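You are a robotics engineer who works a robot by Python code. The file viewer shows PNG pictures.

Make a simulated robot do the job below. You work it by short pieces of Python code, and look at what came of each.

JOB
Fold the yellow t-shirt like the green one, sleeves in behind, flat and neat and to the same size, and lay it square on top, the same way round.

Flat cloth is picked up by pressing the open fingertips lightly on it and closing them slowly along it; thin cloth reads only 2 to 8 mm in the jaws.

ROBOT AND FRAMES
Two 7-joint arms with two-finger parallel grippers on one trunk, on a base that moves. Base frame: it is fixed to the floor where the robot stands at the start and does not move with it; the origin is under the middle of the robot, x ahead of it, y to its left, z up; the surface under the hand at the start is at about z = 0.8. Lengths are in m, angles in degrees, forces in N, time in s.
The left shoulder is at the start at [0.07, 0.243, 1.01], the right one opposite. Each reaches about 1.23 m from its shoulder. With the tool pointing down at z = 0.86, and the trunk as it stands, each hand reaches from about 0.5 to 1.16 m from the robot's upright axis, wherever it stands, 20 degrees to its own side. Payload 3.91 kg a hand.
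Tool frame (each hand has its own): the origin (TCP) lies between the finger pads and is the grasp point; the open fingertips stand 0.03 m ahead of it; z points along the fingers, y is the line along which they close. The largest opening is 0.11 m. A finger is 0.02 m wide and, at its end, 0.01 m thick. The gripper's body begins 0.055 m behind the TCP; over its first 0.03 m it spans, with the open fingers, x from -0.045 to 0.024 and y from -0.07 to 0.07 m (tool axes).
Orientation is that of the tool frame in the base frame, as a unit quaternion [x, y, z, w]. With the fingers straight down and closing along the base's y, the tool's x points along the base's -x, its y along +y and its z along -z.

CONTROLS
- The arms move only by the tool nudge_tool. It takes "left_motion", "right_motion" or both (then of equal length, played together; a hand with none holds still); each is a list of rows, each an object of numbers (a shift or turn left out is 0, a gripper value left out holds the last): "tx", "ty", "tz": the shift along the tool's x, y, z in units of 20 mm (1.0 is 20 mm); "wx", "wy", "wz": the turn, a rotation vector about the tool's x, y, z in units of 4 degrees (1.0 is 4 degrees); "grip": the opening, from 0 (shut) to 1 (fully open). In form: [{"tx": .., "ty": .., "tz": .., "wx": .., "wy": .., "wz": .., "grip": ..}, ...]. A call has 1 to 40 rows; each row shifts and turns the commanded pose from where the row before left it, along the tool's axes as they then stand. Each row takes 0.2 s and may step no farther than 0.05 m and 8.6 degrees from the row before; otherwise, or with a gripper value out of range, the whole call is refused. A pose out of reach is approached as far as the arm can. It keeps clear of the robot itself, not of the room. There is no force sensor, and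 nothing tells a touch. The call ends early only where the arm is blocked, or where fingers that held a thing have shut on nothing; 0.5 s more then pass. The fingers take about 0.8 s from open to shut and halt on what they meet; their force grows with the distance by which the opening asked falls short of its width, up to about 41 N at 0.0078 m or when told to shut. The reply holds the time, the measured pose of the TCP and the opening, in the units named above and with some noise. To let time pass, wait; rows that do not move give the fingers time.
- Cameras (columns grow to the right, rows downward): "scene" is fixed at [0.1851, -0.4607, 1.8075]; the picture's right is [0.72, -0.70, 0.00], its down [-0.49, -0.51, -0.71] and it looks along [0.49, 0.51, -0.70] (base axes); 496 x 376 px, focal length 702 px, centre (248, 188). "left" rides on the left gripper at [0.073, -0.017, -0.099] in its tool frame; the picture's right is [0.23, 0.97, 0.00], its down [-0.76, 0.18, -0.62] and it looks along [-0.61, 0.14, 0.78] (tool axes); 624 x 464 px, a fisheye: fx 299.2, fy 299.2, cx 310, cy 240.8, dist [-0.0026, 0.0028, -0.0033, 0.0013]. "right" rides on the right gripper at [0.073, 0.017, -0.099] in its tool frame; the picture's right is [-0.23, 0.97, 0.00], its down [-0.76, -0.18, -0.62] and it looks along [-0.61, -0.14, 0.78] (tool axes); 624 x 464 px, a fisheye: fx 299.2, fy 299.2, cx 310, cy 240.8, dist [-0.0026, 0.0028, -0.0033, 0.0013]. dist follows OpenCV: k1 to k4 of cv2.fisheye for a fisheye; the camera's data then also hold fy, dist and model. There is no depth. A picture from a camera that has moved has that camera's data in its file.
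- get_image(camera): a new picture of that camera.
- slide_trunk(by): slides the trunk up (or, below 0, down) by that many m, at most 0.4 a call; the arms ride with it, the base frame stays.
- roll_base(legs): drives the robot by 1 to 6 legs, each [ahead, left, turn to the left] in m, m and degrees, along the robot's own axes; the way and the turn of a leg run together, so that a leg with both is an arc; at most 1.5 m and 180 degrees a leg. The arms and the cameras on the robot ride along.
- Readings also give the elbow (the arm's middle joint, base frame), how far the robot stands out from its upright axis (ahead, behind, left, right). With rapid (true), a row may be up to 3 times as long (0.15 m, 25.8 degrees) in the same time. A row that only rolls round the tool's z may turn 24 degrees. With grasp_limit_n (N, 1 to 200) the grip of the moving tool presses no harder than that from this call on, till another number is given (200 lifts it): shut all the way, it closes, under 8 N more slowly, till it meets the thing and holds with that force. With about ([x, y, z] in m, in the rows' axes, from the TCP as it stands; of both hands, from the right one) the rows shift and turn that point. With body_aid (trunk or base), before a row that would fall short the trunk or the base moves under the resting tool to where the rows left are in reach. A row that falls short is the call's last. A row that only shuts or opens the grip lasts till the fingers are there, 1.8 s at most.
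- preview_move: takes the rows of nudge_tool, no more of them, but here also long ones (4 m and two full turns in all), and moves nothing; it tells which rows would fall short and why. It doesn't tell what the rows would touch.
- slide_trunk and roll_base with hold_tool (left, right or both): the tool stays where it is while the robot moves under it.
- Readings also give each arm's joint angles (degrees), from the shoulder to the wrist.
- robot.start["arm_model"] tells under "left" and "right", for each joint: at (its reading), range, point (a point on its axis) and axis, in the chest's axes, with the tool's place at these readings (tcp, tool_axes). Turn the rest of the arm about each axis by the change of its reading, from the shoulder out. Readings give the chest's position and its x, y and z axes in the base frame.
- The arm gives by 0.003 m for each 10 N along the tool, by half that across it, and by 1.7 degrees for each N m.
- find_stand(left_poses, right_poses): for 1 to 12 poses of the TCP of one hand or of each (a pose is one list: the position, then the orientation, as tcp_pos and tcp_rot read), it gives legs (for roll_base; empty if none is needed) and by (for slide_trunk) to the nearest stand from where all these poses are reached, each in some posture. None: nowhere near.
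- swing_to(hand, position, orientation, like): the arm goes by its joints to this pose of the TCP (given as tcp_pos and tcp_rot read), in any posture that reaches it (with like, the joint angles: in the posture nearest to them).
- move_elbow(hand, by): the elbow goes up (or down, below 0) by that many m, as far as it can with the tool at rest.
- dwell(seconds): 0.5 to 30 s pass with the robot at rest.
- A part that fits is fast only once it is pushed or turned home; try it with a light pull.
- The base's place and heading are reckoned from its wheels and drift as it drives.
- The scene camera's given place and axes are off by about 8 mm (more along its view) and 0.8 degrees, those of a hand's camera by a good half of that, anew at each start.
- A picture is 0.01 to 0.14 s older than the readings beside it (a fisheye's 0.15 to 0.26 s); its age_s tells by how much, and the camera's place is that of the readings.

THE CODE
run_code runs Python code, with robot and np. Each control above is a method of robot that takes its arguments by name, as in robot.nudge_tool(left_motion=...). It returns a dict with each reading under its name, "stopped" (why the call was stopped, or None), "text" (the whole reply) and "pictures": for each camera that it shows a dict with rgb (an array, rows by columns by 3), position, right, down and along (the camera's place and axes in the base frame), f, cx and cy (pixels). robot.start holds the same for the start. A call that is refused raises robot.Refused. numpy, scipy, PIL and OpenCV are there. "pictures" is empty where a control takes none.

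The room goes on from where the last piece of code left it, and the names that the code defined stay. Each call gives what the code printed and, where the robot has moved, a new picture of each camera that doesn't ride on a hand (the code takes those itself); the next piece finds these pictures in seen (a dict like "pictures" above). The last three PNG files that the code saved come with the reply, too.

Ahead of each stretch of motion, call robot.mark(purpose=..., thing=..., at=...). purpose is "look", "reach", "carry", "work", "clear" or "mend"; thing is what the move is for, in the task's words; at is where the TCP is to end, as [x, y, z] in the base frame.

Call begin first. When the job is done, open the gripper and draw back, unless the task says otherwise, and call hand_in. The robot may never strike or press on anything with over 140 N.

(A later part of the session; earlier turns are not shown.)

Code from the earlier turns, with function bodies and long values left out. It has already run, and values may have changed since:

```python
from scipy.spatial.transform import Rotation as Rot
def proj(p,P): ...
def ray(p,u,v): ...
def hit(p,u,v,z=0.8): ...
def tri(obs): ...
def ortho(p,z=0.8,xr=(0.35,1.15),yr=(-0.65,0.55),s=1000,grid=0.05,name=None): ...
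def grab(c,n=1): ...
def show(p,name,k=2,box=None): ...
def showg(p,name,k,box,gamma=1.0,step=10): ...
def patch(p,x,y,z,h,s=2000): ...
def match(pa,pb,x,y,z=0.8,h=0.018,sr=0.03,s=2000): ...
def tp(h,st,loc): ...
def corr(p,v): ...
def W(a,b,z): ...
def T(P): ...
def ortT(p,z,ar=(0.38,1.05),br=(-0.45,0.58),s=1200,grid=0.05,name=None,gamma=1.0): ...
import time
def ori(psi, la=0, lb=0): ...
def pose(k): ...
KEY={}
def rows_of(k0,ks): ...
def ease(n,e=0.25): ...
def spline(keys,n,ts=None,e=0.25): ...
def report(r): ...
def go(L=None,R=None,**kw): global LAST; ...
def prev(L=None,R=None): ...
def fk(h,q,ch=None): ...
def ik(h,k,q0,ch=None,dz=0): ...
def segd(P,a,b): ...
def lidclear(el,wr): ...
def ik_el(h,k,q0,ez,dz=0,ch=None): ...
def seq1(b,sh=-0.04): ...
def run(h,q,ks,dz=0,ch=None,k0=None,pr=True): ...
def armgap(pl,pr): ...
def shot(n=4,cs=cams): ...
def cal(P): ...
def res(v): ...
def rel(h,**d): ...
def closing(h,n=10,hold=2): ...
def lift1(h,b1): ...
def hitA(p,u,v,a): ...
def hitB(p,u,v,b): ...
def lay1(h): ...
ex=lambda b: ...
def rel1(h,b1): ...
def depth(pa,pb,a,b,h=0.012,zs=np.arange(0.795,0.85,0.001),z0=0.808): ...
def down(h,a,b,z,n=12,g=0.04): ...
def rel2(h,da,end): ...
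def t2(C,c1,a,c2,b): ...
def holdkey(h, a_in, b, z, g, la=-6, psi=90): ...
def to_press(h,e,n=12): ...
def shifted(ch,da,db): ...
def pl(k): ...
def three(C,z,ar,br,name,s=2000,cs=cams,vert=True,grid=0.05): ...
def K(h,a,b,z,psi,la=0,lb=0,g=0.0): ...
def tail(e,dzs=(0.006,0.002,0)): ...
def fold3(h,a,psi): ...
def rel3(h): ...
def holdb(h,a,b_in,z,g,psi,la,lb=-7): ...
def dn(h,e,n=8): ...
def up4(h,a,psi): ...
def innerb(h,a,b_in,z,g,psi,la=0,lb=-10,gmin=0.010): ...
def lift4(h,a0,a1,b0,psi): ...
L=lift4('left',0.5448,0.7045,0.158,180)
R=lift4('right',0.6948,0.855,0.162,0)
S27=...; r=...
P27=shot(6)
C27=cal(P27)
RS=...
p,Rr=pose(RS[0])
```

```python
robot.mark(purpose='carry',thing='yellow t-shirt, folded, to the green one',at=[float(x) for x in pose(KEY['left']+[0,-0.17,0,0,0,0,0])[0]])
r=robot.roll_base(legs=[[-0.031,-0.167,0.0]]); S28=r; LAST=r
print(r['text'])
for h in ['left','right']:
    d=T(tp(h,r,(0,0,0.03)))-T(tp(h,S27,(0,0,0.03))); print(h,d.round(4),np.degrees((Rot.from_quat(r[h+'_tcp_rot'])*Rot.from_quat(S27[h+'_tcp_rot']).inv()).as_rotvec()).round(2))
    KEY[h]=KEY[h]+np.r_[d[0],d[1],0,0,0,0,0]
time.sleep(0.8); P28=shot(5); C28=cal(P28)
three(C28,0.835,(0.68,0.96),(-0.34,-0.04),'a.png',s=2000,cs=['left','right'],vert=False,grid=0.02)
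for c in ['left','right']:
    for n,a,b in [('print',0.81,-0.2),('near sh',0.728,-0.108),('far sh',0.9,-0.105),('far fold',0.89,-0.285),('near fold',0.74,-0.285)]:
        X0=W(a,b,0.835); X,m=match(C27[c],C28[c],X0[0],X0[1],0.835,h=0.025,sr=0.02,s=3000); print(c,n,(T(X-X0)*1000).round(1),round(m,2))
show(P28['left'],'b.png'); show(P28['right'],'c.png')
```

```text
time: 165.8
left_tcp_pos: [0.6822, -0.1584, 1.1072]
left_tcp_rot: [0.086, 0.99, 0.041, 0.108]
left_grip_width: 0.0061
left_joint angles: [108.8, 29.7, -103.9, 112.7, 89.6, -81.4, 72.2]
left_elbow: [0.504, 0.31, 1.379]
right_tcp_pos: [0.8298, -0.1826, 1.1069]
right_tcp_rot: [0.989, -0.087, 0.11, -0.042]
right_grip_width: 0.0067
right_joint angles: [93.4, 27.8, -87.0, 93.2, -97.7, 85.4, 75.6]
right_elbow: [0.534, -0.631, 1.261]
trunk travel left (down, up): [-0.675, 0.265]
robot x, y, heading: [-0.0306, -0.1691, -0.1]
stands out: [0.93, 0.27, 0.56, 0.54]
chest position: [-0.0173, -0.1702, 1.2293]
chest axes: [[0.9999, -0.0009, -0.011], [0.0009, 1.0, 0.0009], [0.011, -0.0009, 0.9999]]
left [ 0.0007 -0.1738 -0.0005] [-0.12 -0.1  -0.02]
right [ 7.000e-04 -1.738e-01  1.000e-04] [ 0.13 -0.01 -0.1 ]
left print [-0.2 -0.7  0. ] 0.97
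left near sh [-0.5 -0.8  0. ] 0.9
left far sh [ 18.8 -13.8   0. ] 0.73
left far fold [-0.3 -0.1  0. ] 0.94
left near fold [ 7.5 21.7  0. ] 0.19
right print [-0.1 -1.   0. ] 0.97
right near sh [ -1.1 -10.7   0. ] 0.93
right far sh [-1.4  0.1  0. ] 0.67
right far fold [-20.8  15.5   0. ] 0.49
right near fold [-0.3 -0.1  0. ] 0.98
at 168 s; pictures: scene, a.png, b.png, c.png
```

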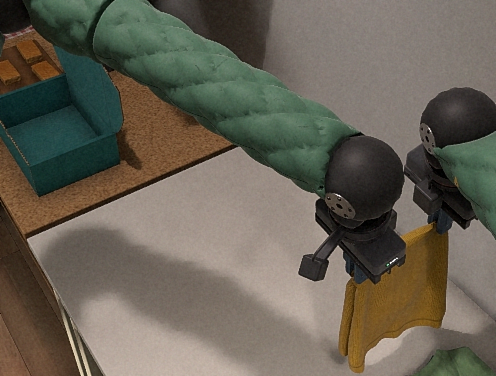

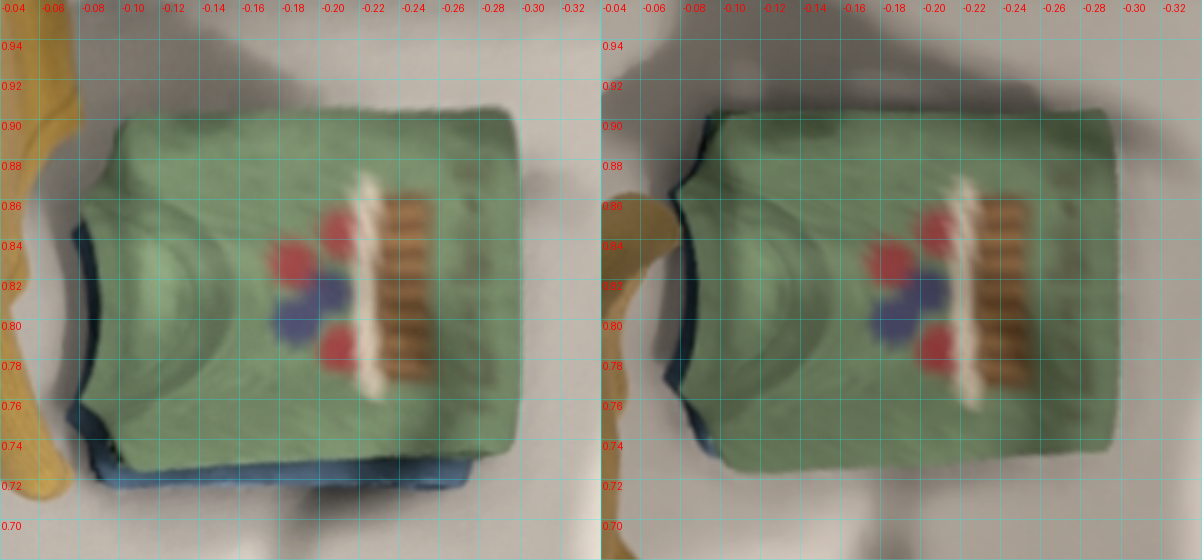

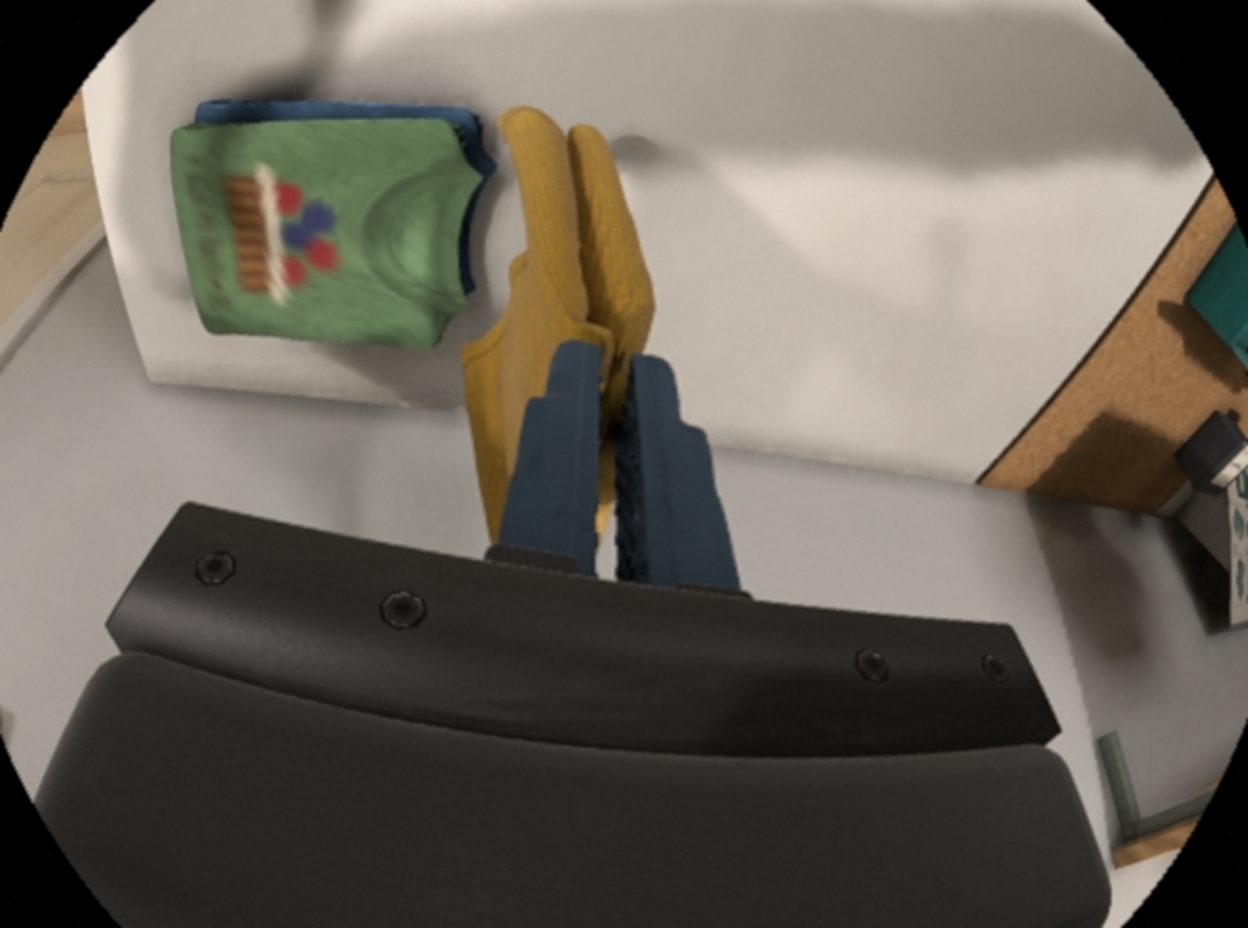

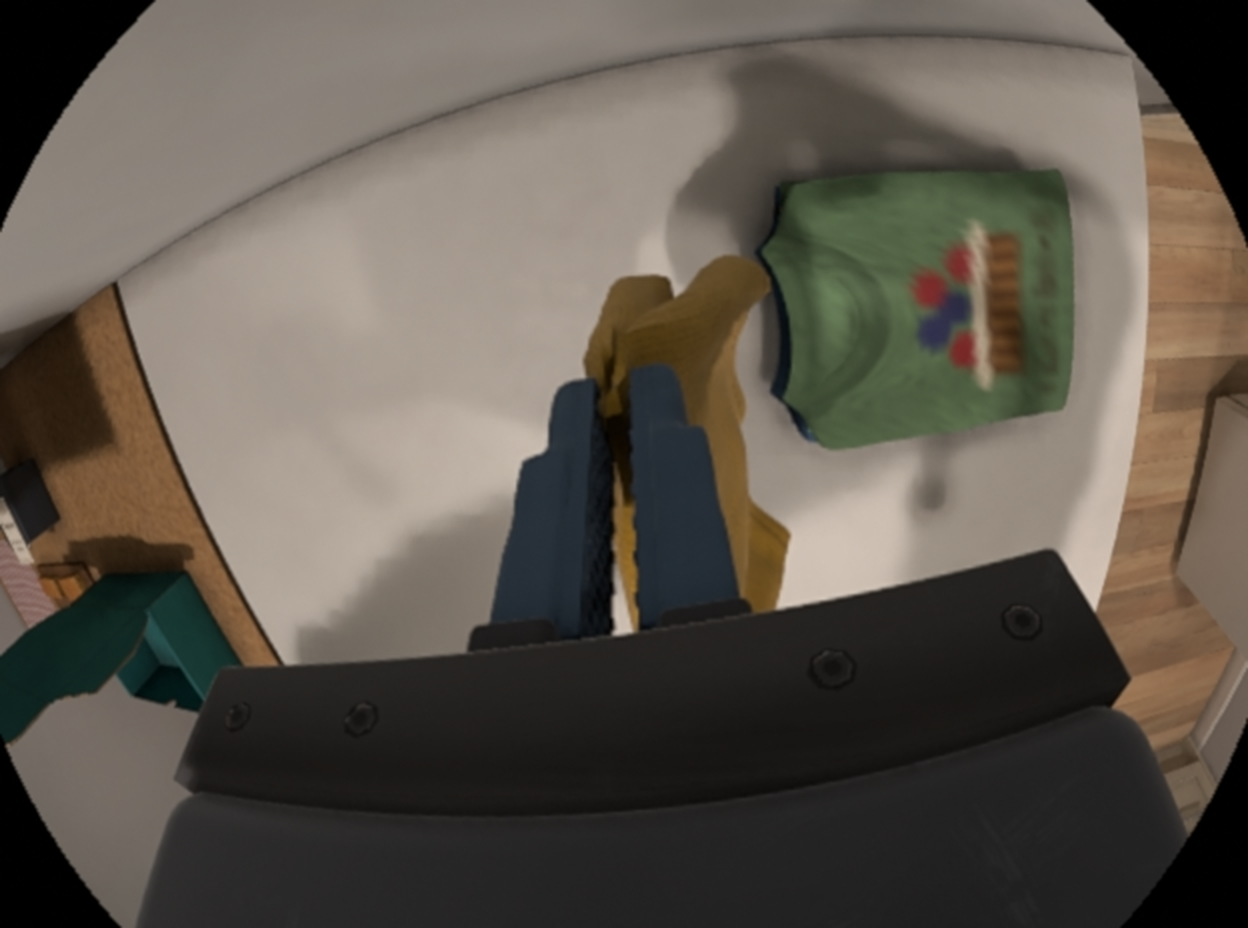

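```python
def keys4(h,pts):
    s=-1 if h=='left' else 1
    return [K(h,a+s*0.075,b+s*0.003,z,180 if h=='left' else 0,(laL if h=='left' else 12),lb) for a,b,z,laL,lb in pts]
A=[(0.806,-0.023,1.035,14,7),(0.816,-0.033,1.008,15,9),(0.816,-0.085,1.003,16,13),(0.816,-0.145,0.998,17,19)]
B=[(0.8165,-0.21,0.952,19,30),(0.817,-0.26,0.89,20,40),(0.8175,-0.281,0.859,20,44)]
ts=[0,0.05,0.085,0.135,0.195]
L=spline([KEY['left']]+keys4('left',A),17,ts,e=0.25); R=spline([KEY['right']]+keys4('right',A),17,ts,e=0.25)
r=prev(L+keys4('left',B),R+keys4('right',B))
if 'every row' in r['text']:
    robot.mark(purpose='carry',thing='yellow t-shirt, lay on the green one',at=[float(x) for x in pose(keys4('left',B)[-1])[0]])
    r=go(L,R)
    time.sleep(0.3); P29=shot(2); C29=cal(P29)
    show(P29['left'],'a.png'); show(P29['right'],'b.png')
```

```text
every row is in reach
stopped None t 172.4
left tip [ 0.741  -0.1483  0.9976] err mm [-1.2 -1.1  1.5] rot [0.3 0.2 0.3] grip 0.0061 elbow [0.561, 0.137, 1.361] q [105.4, 10.4, -109.4, 102.8, 81.5, -86.7, 83.9]
right tip [ 0.8905 -0.1433  0.9979] err mm [-1.8 -2.4  0.9] rot [-0.1  0.2 -0.1] grip 0.0067 elbow [0.462, -0.748, 1.191] q [84.4, 42.3, -84.1, 97.4, -97.3, 70.2, 63.7]
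at 172 s; pictures: scene, a.png, b.png
```

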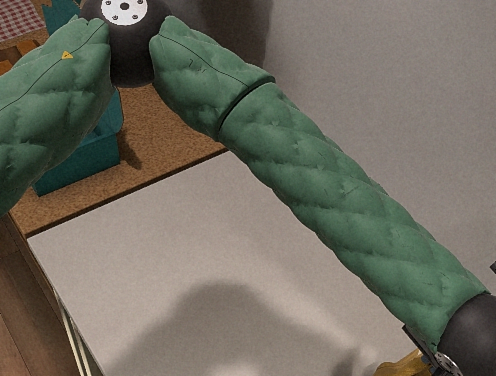

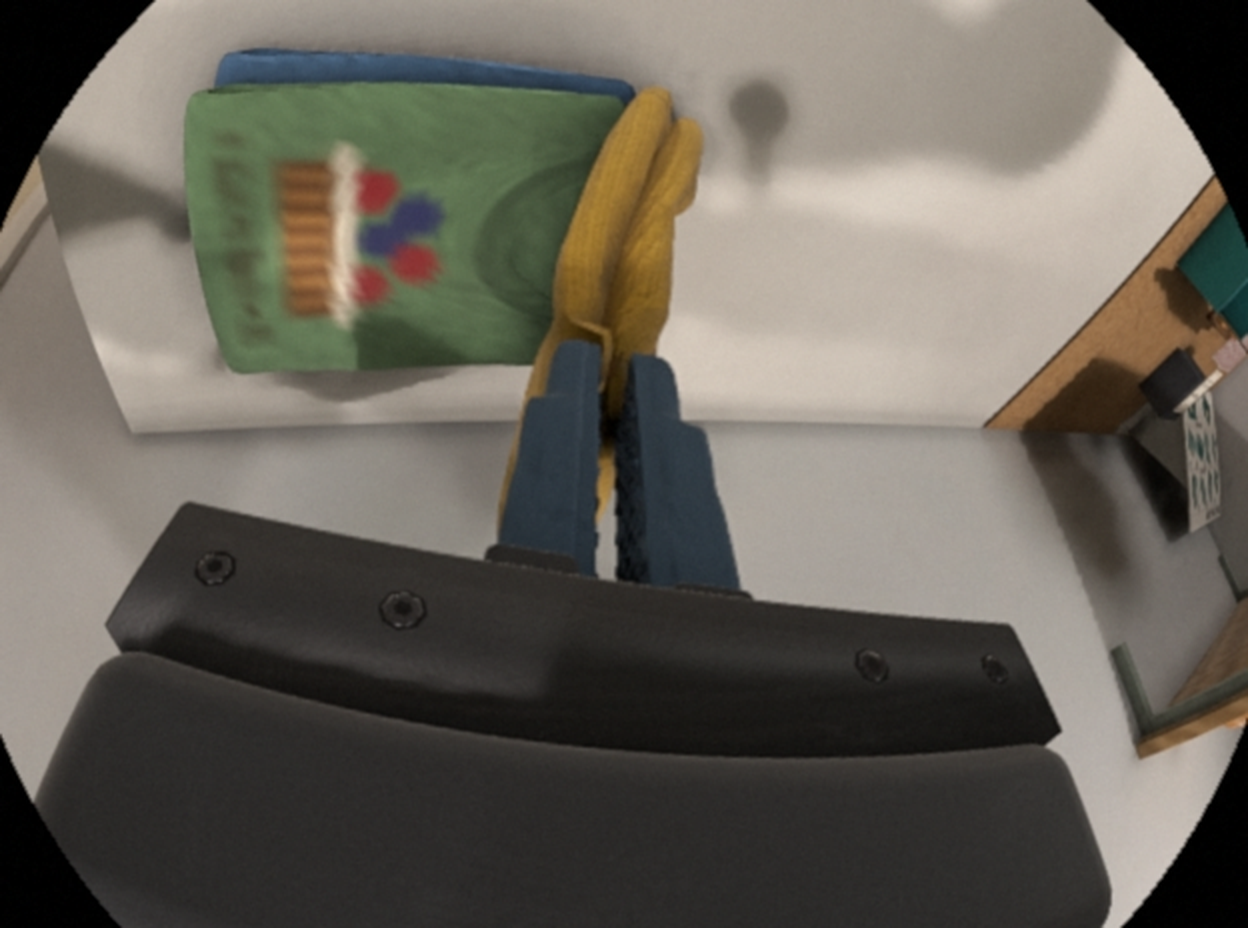

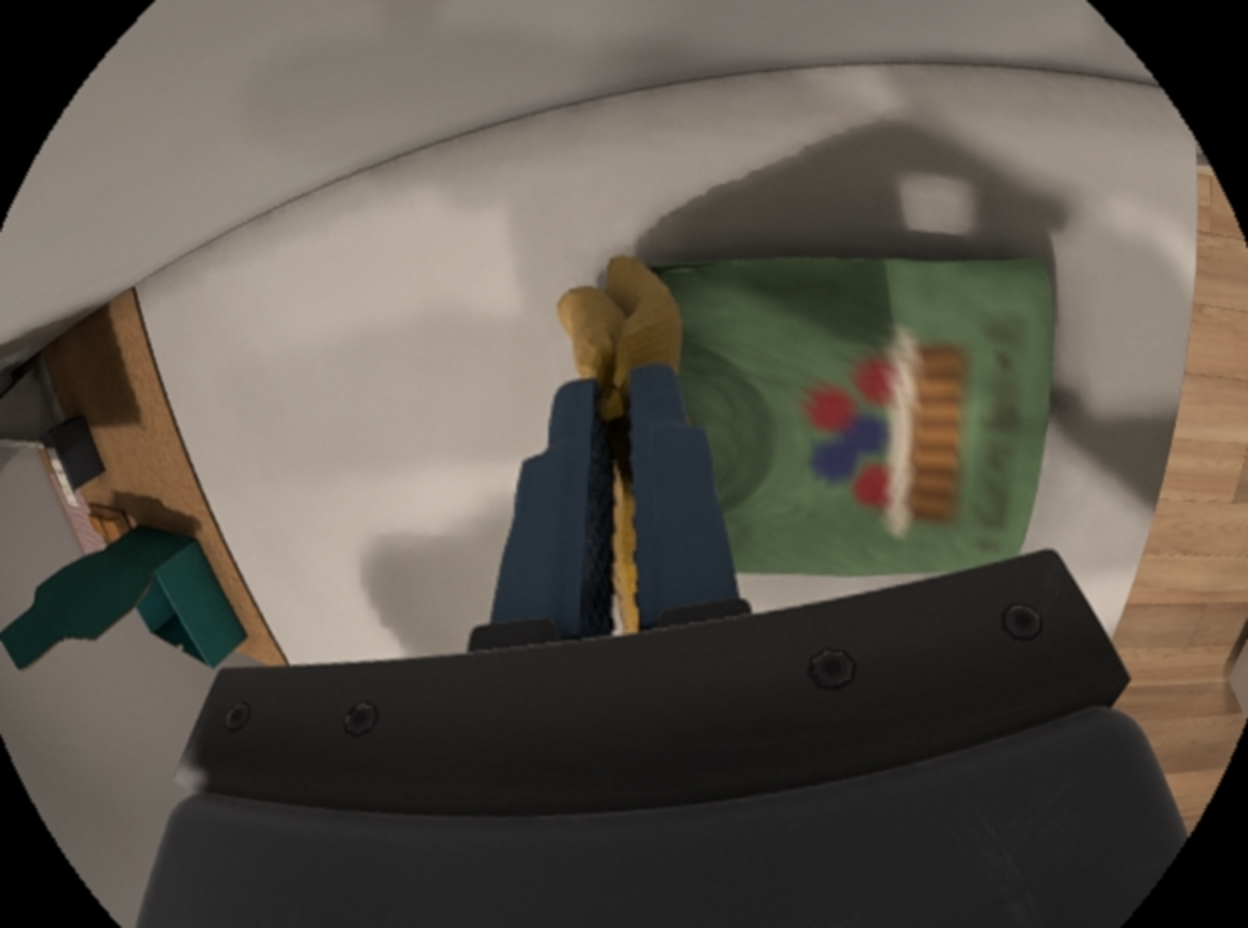

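```python
ts=[0,0.08,0.16,0.197]
L=spline([KEY['left']]+keys4('left',B),17,ts,e=0.25); R=spline([KEY['right']]+keys4('right',B),17,ts,e=0.25)
r=go(L,R)
time.sleep(0.3); P30=shot(4); C30=cal(P30)
show(P30['left'],'a.png'); show(P30['right'],'b.png')
three(C30,0.855,(0.68,0.96),(-0.34,-0.04),'c.png',s=2000,cs=['left','right','scene'],vert=False,grid=0.02)
```

```text
stopped None t 176.3
left tip [ 0.7425 -0.2843  0.8593] err mm [-1.3 -1.2  2.1] rot [ 0.3 -0.2  0.2] grip 0.0061 elbow [0.547, -0.114, 1.262] q [95.8, -16.9, -121.0, 77.9, 80.9, -101.5, 91.3]
right tip [ 0.8922 -0.2785  0.8598] err mm [-1.6 -1.7  1.8] rot [0.1 0.1 0.2] grip 0.0065 elbow [0.3379, -0.842, 1.092] q [63.6, 56.5, -75.5, 94.2, -75.5, 46.0, 28.8]
at 176 s; pictures: scene, a.png, b.png, c.png
```

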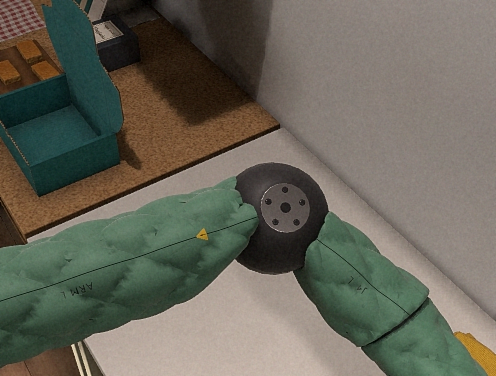

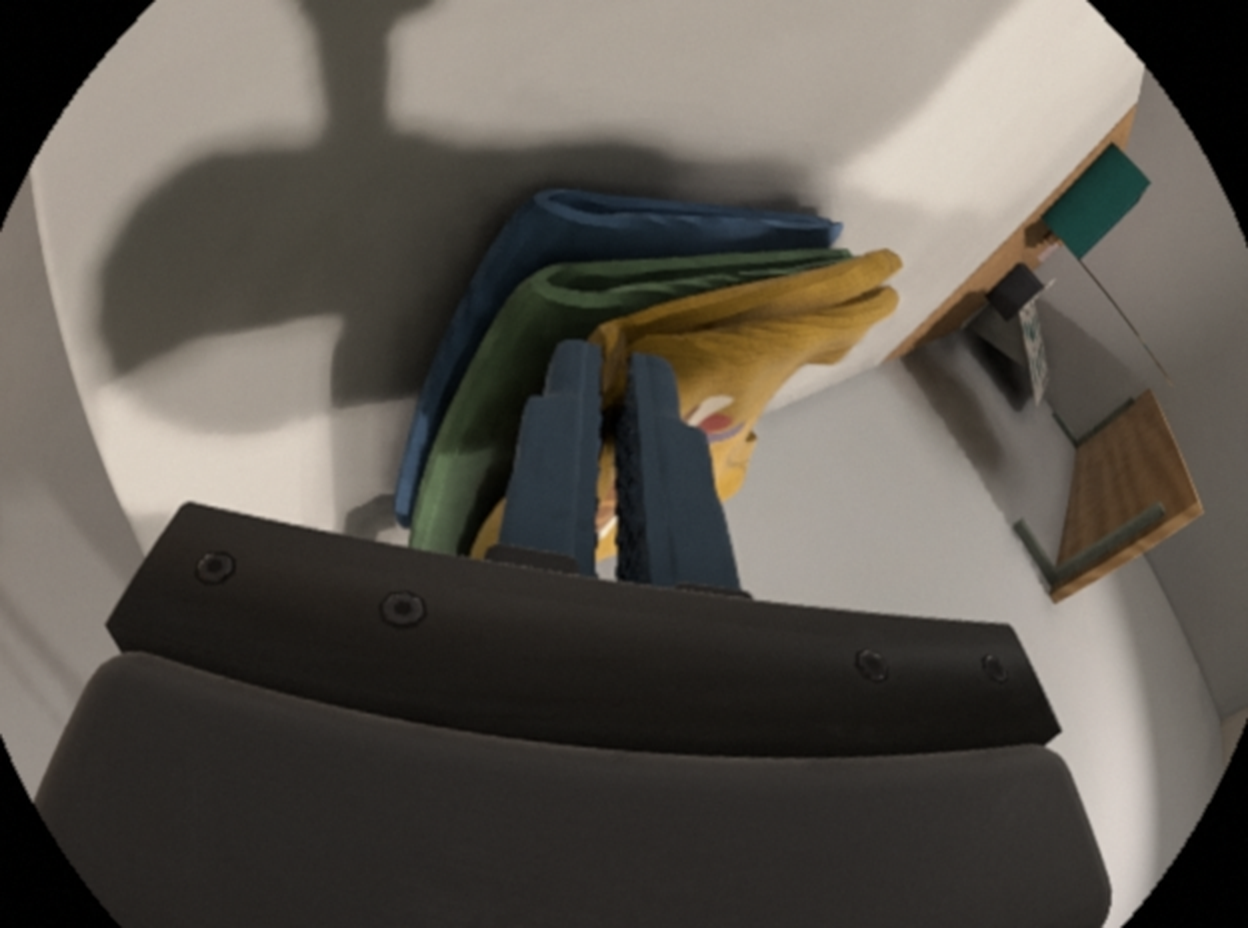

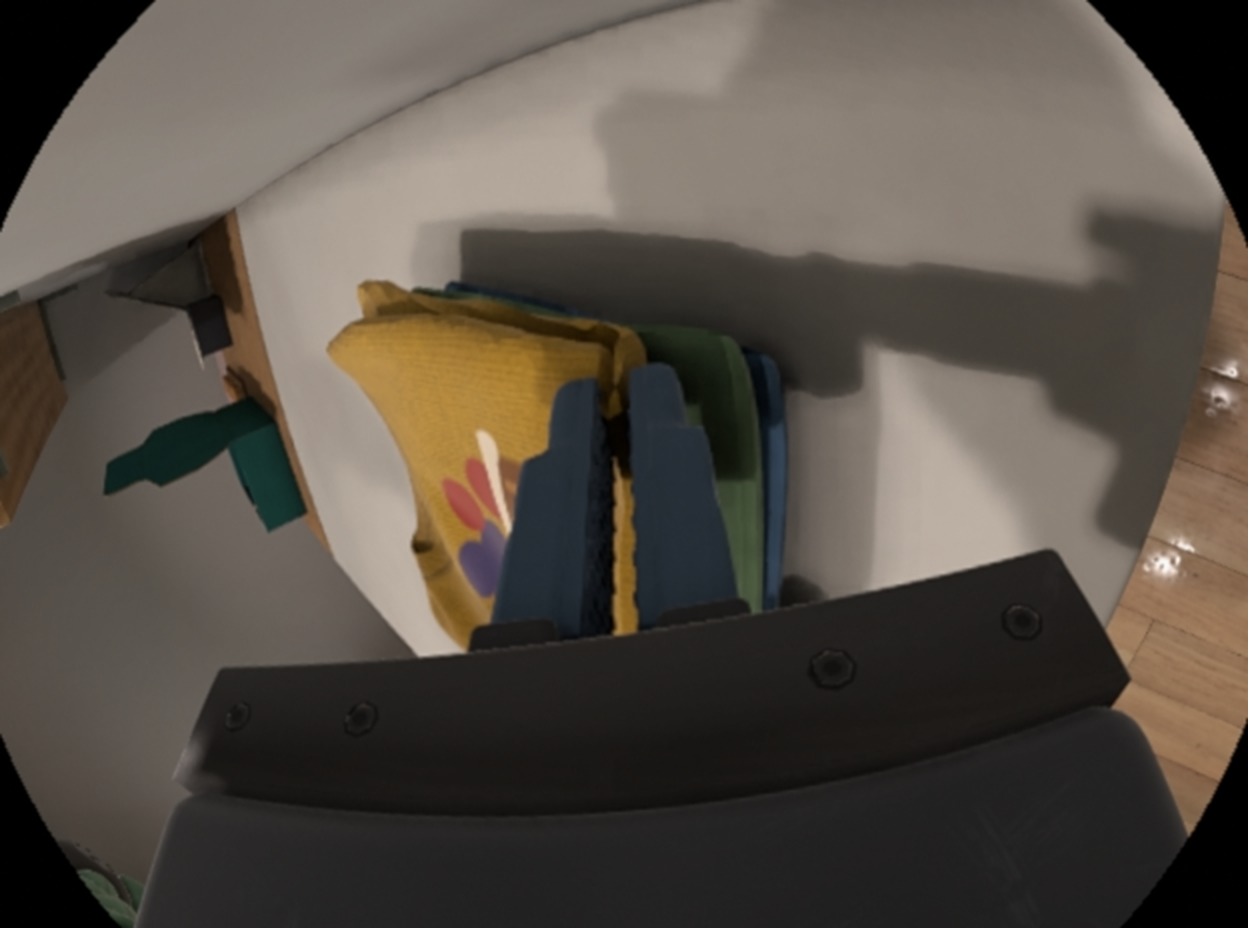

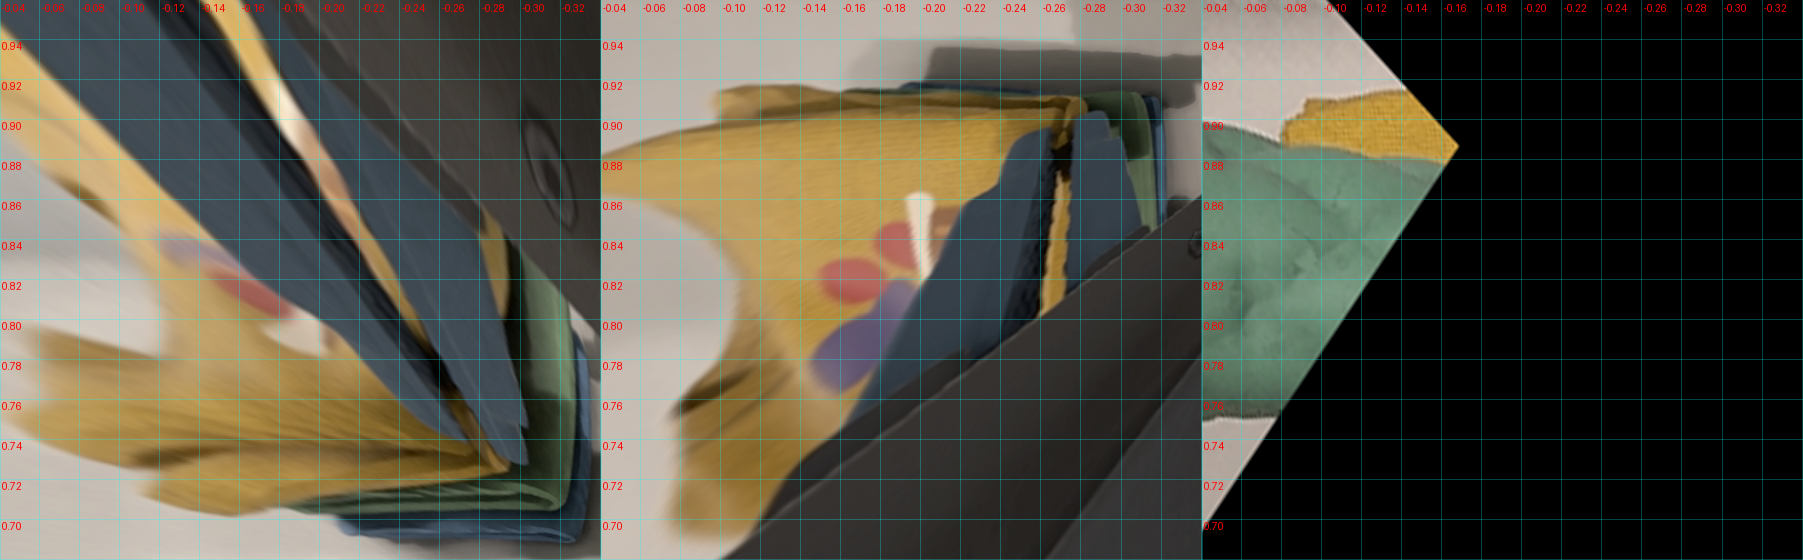

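```python
P30=shot(8); C30=cal(P30)
showg(P30['left'],'a.png',5,(250,85,470,290),0.7); showg(P30['right'],'b.png',5,(155,130,400,335),0.7); showg(P30['scene'],'c.png',10,(430,315,496,376),0.7)
for a in (0.722,0.73): print('near hem',hitA(C30['left'],449,130,a).round(3),'near shoulder',hitA(C30['left'],448,147,a).round(3),'green hem',hitA(C30['left'],424,126,a).round(3))
for a in (0.9,0.908): print('far hem',hitA(C30['right'],181,144,a).round(3))
print('far hem',t2(C30,'right',(181,144),'scene',(458,334)),'far shoulder',t2(C30,'right',(165,174),'scene',(454,338)))
```

```text
near hem [ 0.722 -0.068  0.842] near shoulder [ 0.722 -0.119  0.864] green hem [ 0.722 -0.13   0.837]
near hem [ 0.73  -0.034  0.834] near shoulder [ 0.73  -0.09   0.858] green hem [ 0.73  -0.102  0.829]
far hem [0.9   0.    0.818]
far hem [ 0.908 -0.062  0.84 ]
far hem (array([ 0.9069, -0.0782,  0.8426]), np.float64(4.0)) far shoulder (array([ 0.8821, -0.0878,  0.8678]), np.float64(6.2))
at 176 s; pictures: a.png, b.png, c.png
```

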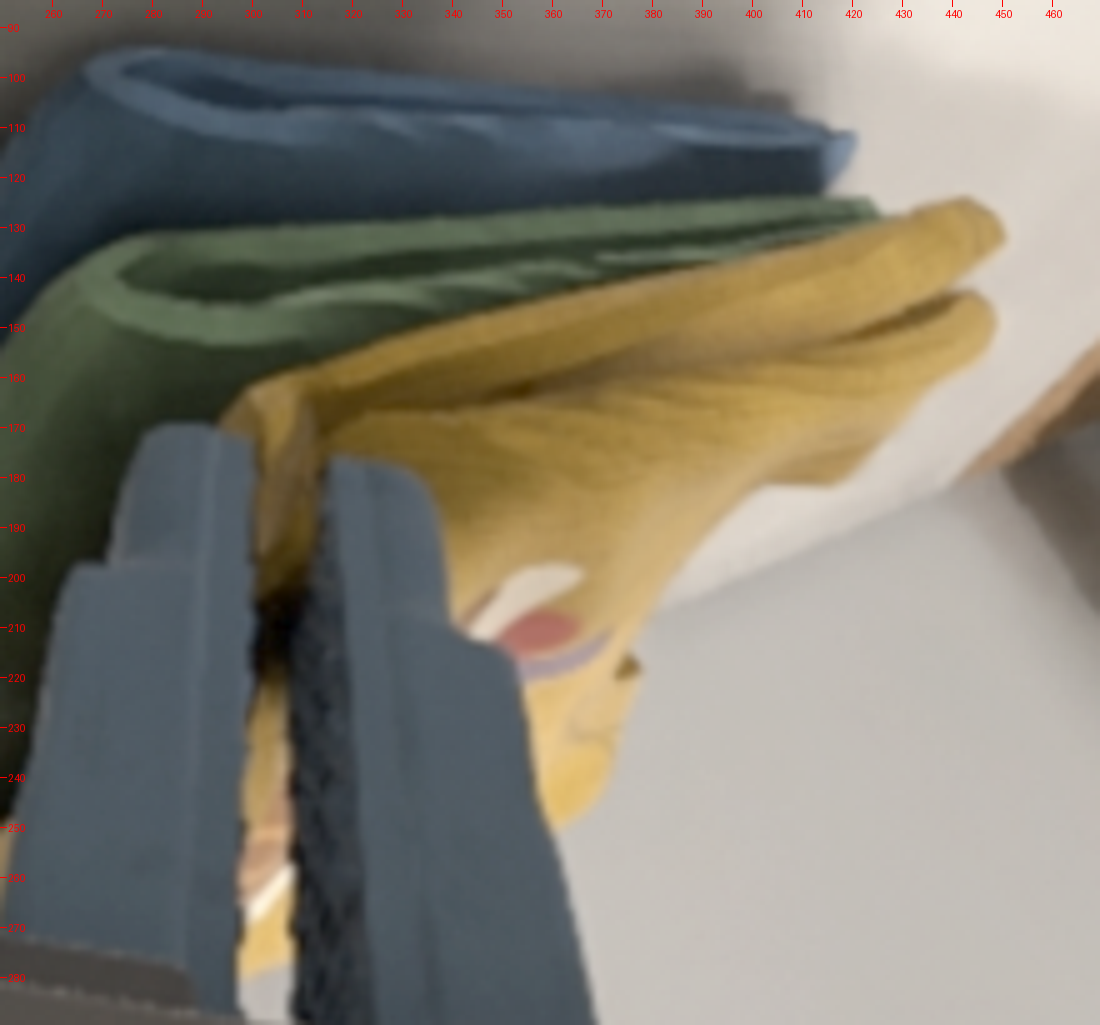

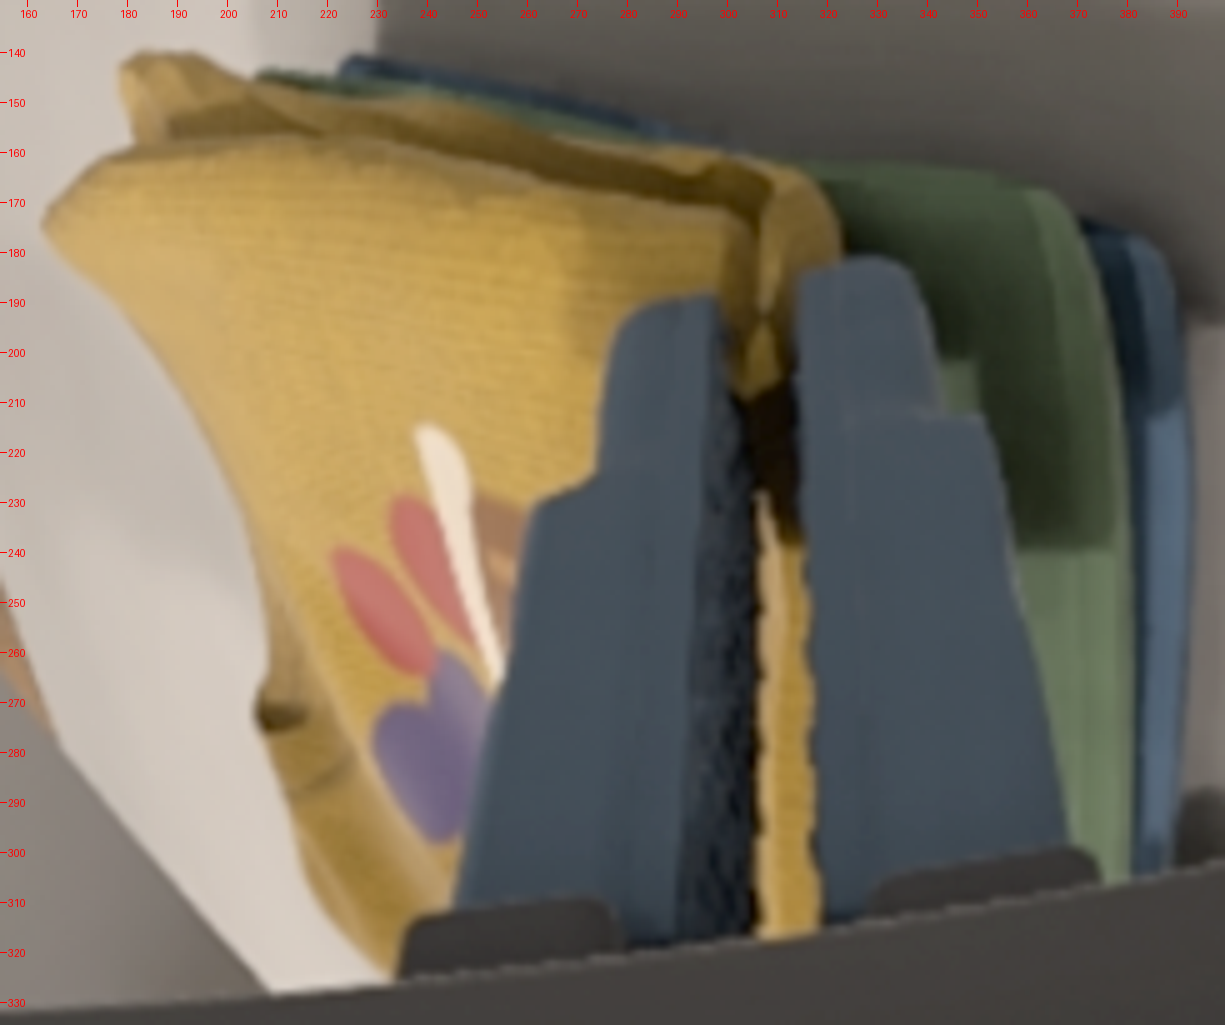

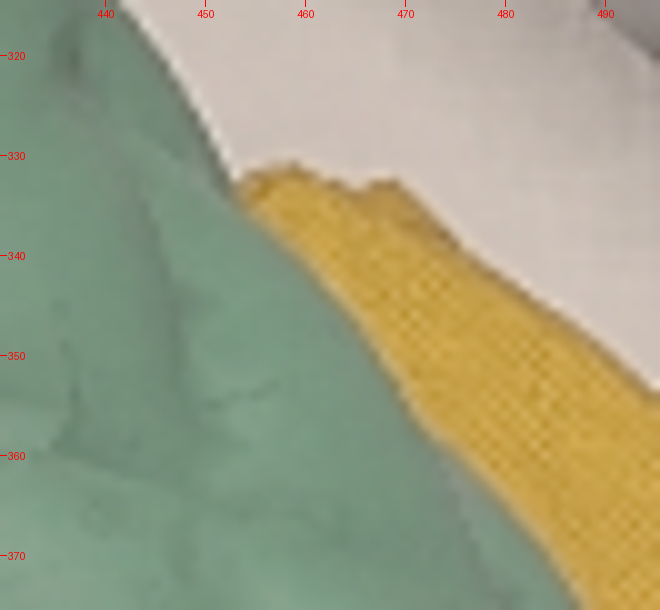

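```python
def rel4(h):
    k=KEY[h].copy(); k[6]=0.022; k[2]+=0.001
    k1=k.copy(); k1[1]-=0.03; k1[2]+=0.012; k1[5]=42
    k2=k.copy(); k2[1]-=0.04; k2[2]+=0.06; k2[5]=30; k2[6]=0.04; k2[0]-=0.006
    k3=k.copy(); k3[1]+=0.0; k3[2]=1.02; k3[5]=6; k3[6]=0.10; k3[0]-=0.03 if h=='left' else 0.02; k3[4]=14 if h=='left' else 8
    return [k]*2+spline([k,k1,k2,k3],18,[0,0.25,0.5,1],e=0.2)
L,R=rel4('left'),rel4('right')
r=prev(L,R)
if 'every row' in r['text']:
    robot.mark(purpose='clear',thing='yellow t-shirt on the green one',at=[float(x) for x in pose(L[-1])[0]])
    r=go(L,R); S31=r
    time.sleep(0.5); P31=shot(5); C31=cal(P31)
    show(P31['left'],'a.png'); show(P31['right'],'b.png')
    three(C31,0.858,(0.68,0.96),(-0.34,-0.04),'c.png',s=2000,cs=['left','right'],vert=False,grid=0.02)
```

```text
every row is in reach
stopped None t 181.0
left tip [ 0.7122 -0.2835  1.0221] err mm [-1.6 -0.5  2.1] rot [ 0.  -0.2 -0.1] grip 0.1013 elbow [0.572, 0.076, 1.33] q [101.3, 4.1, -100.1, 99.5, 84.3, -83.6, 86.1]
right tip [ 0.8724 -0.2782  1.0219] err mm [-1.3 -1.5  1.9] rot [ 0.1  0.1 -0.1] grip 0.1003 elbow [0.412, -0.804, 1.214] q [86.9, 50.3, -83.9, 100.7, -96.0, 84.6, 60.4]
at 181 s; pictures: scene, a.png, b.png, c.png
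```

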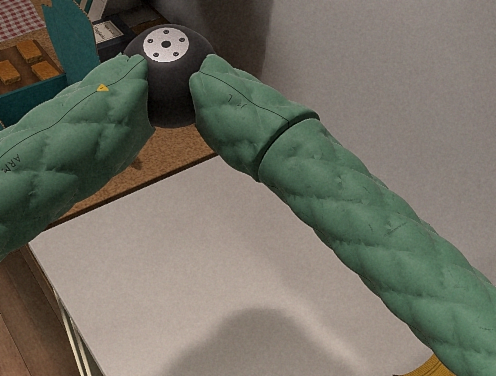

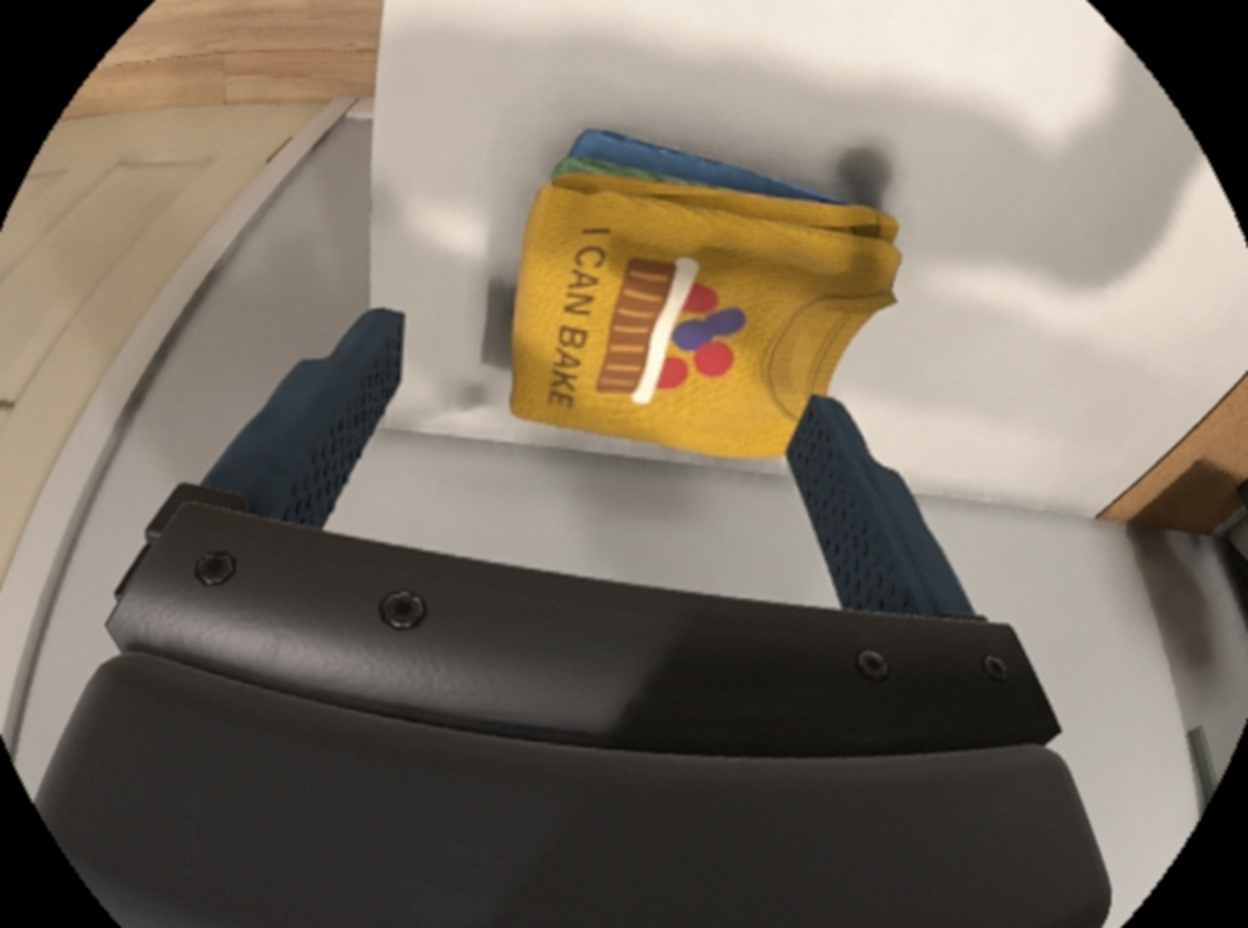

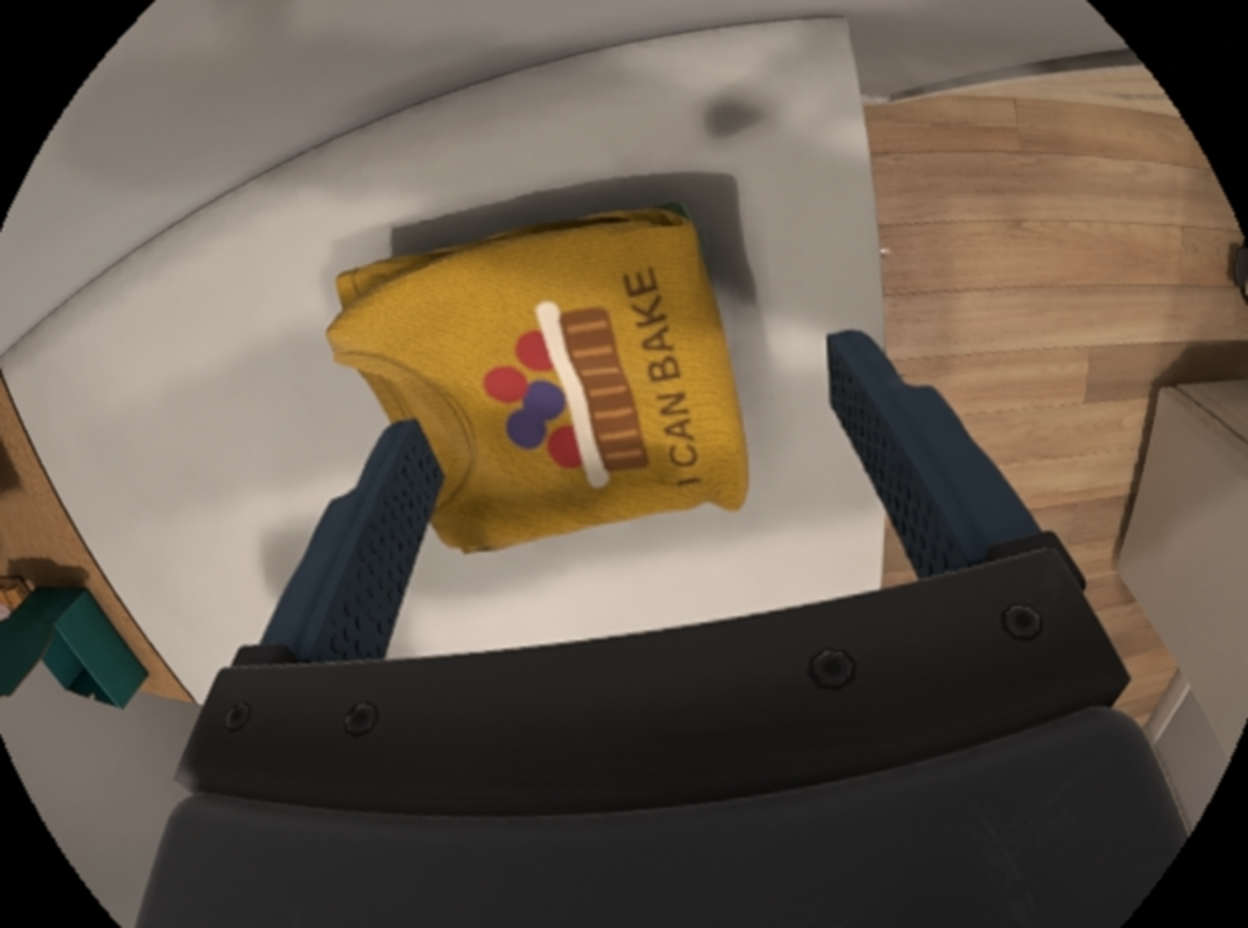

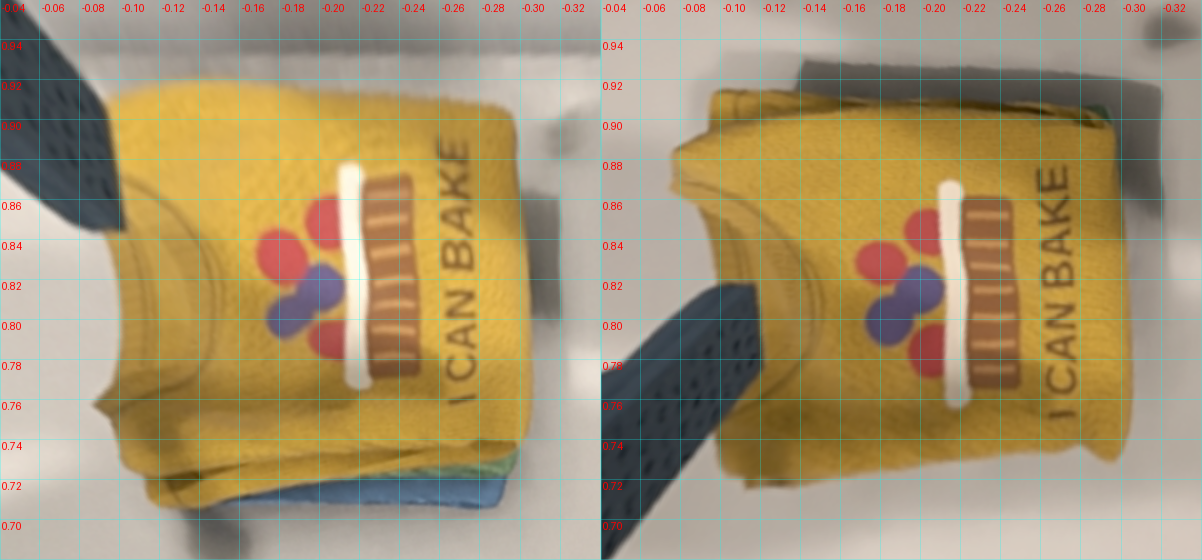

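```python
P31=shot(12); C31=cal(P31)
showg(P31['left'],'a.png',5,(245,55,465,240),0.8); showg(P31['right'],'b.png',5,(155,90,385,285),0.8)
zs=np.arange(0.84,0.895,0.001)
for n,a,b in [('E',0.868,-0.266),('B',0.82,-0.268),('C',0.77,-0.27),('I',0.752,-0.27),('bar far',0.866,-0.215),('bar near',0.76,-0.218),('cake',0.815,-0.235),('red far',0.843,-0.2),('red mid',0.828,-0.18),('blue',0.80,-0.183),('blue2',0.815,-0.2),('red near',0.785,-0.203),('collar',0.81,-0.145),('collar far',0.85,-0.125),('collar near',0.775,-0.13)]:
    print(n,depth(C31['right'],C31['left'],a,b,h=0.011,zs=zs,z0=0.858))
```

```text
E (np.float64(0.871), np.float64(0.62))
B (np.float64(0.866), np.float64(0.69))
C (np.float64(0.864), np.float64(0.82))
I (np.float64(0.864), np.float64(0.81))
bar far (np.float64(0.865), np.float64(0.91))
bar near (np.float64(0.866), np.float64(0.85))
cake (np.float64(0.852), np.float64(0.83))
red far (np.float64(0.862), np.float64(0.94))
red mid (np.float64(0.862), np.float64(0.65))
blue (np.float64(0.86), np.float64(0.63))
blue2 (np.float64(0.859), np.float64(0.93))
red near (np.float64(0.86), np.float64(0.9))
collar (np.float64(0.868), np.float64(0.6))
collar far (np.float64(0.865), np.float64(0.85))
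collar near (np.float64(0.867), np.float64(0.48))
at 181 s; pictures: a.png, b.png
```

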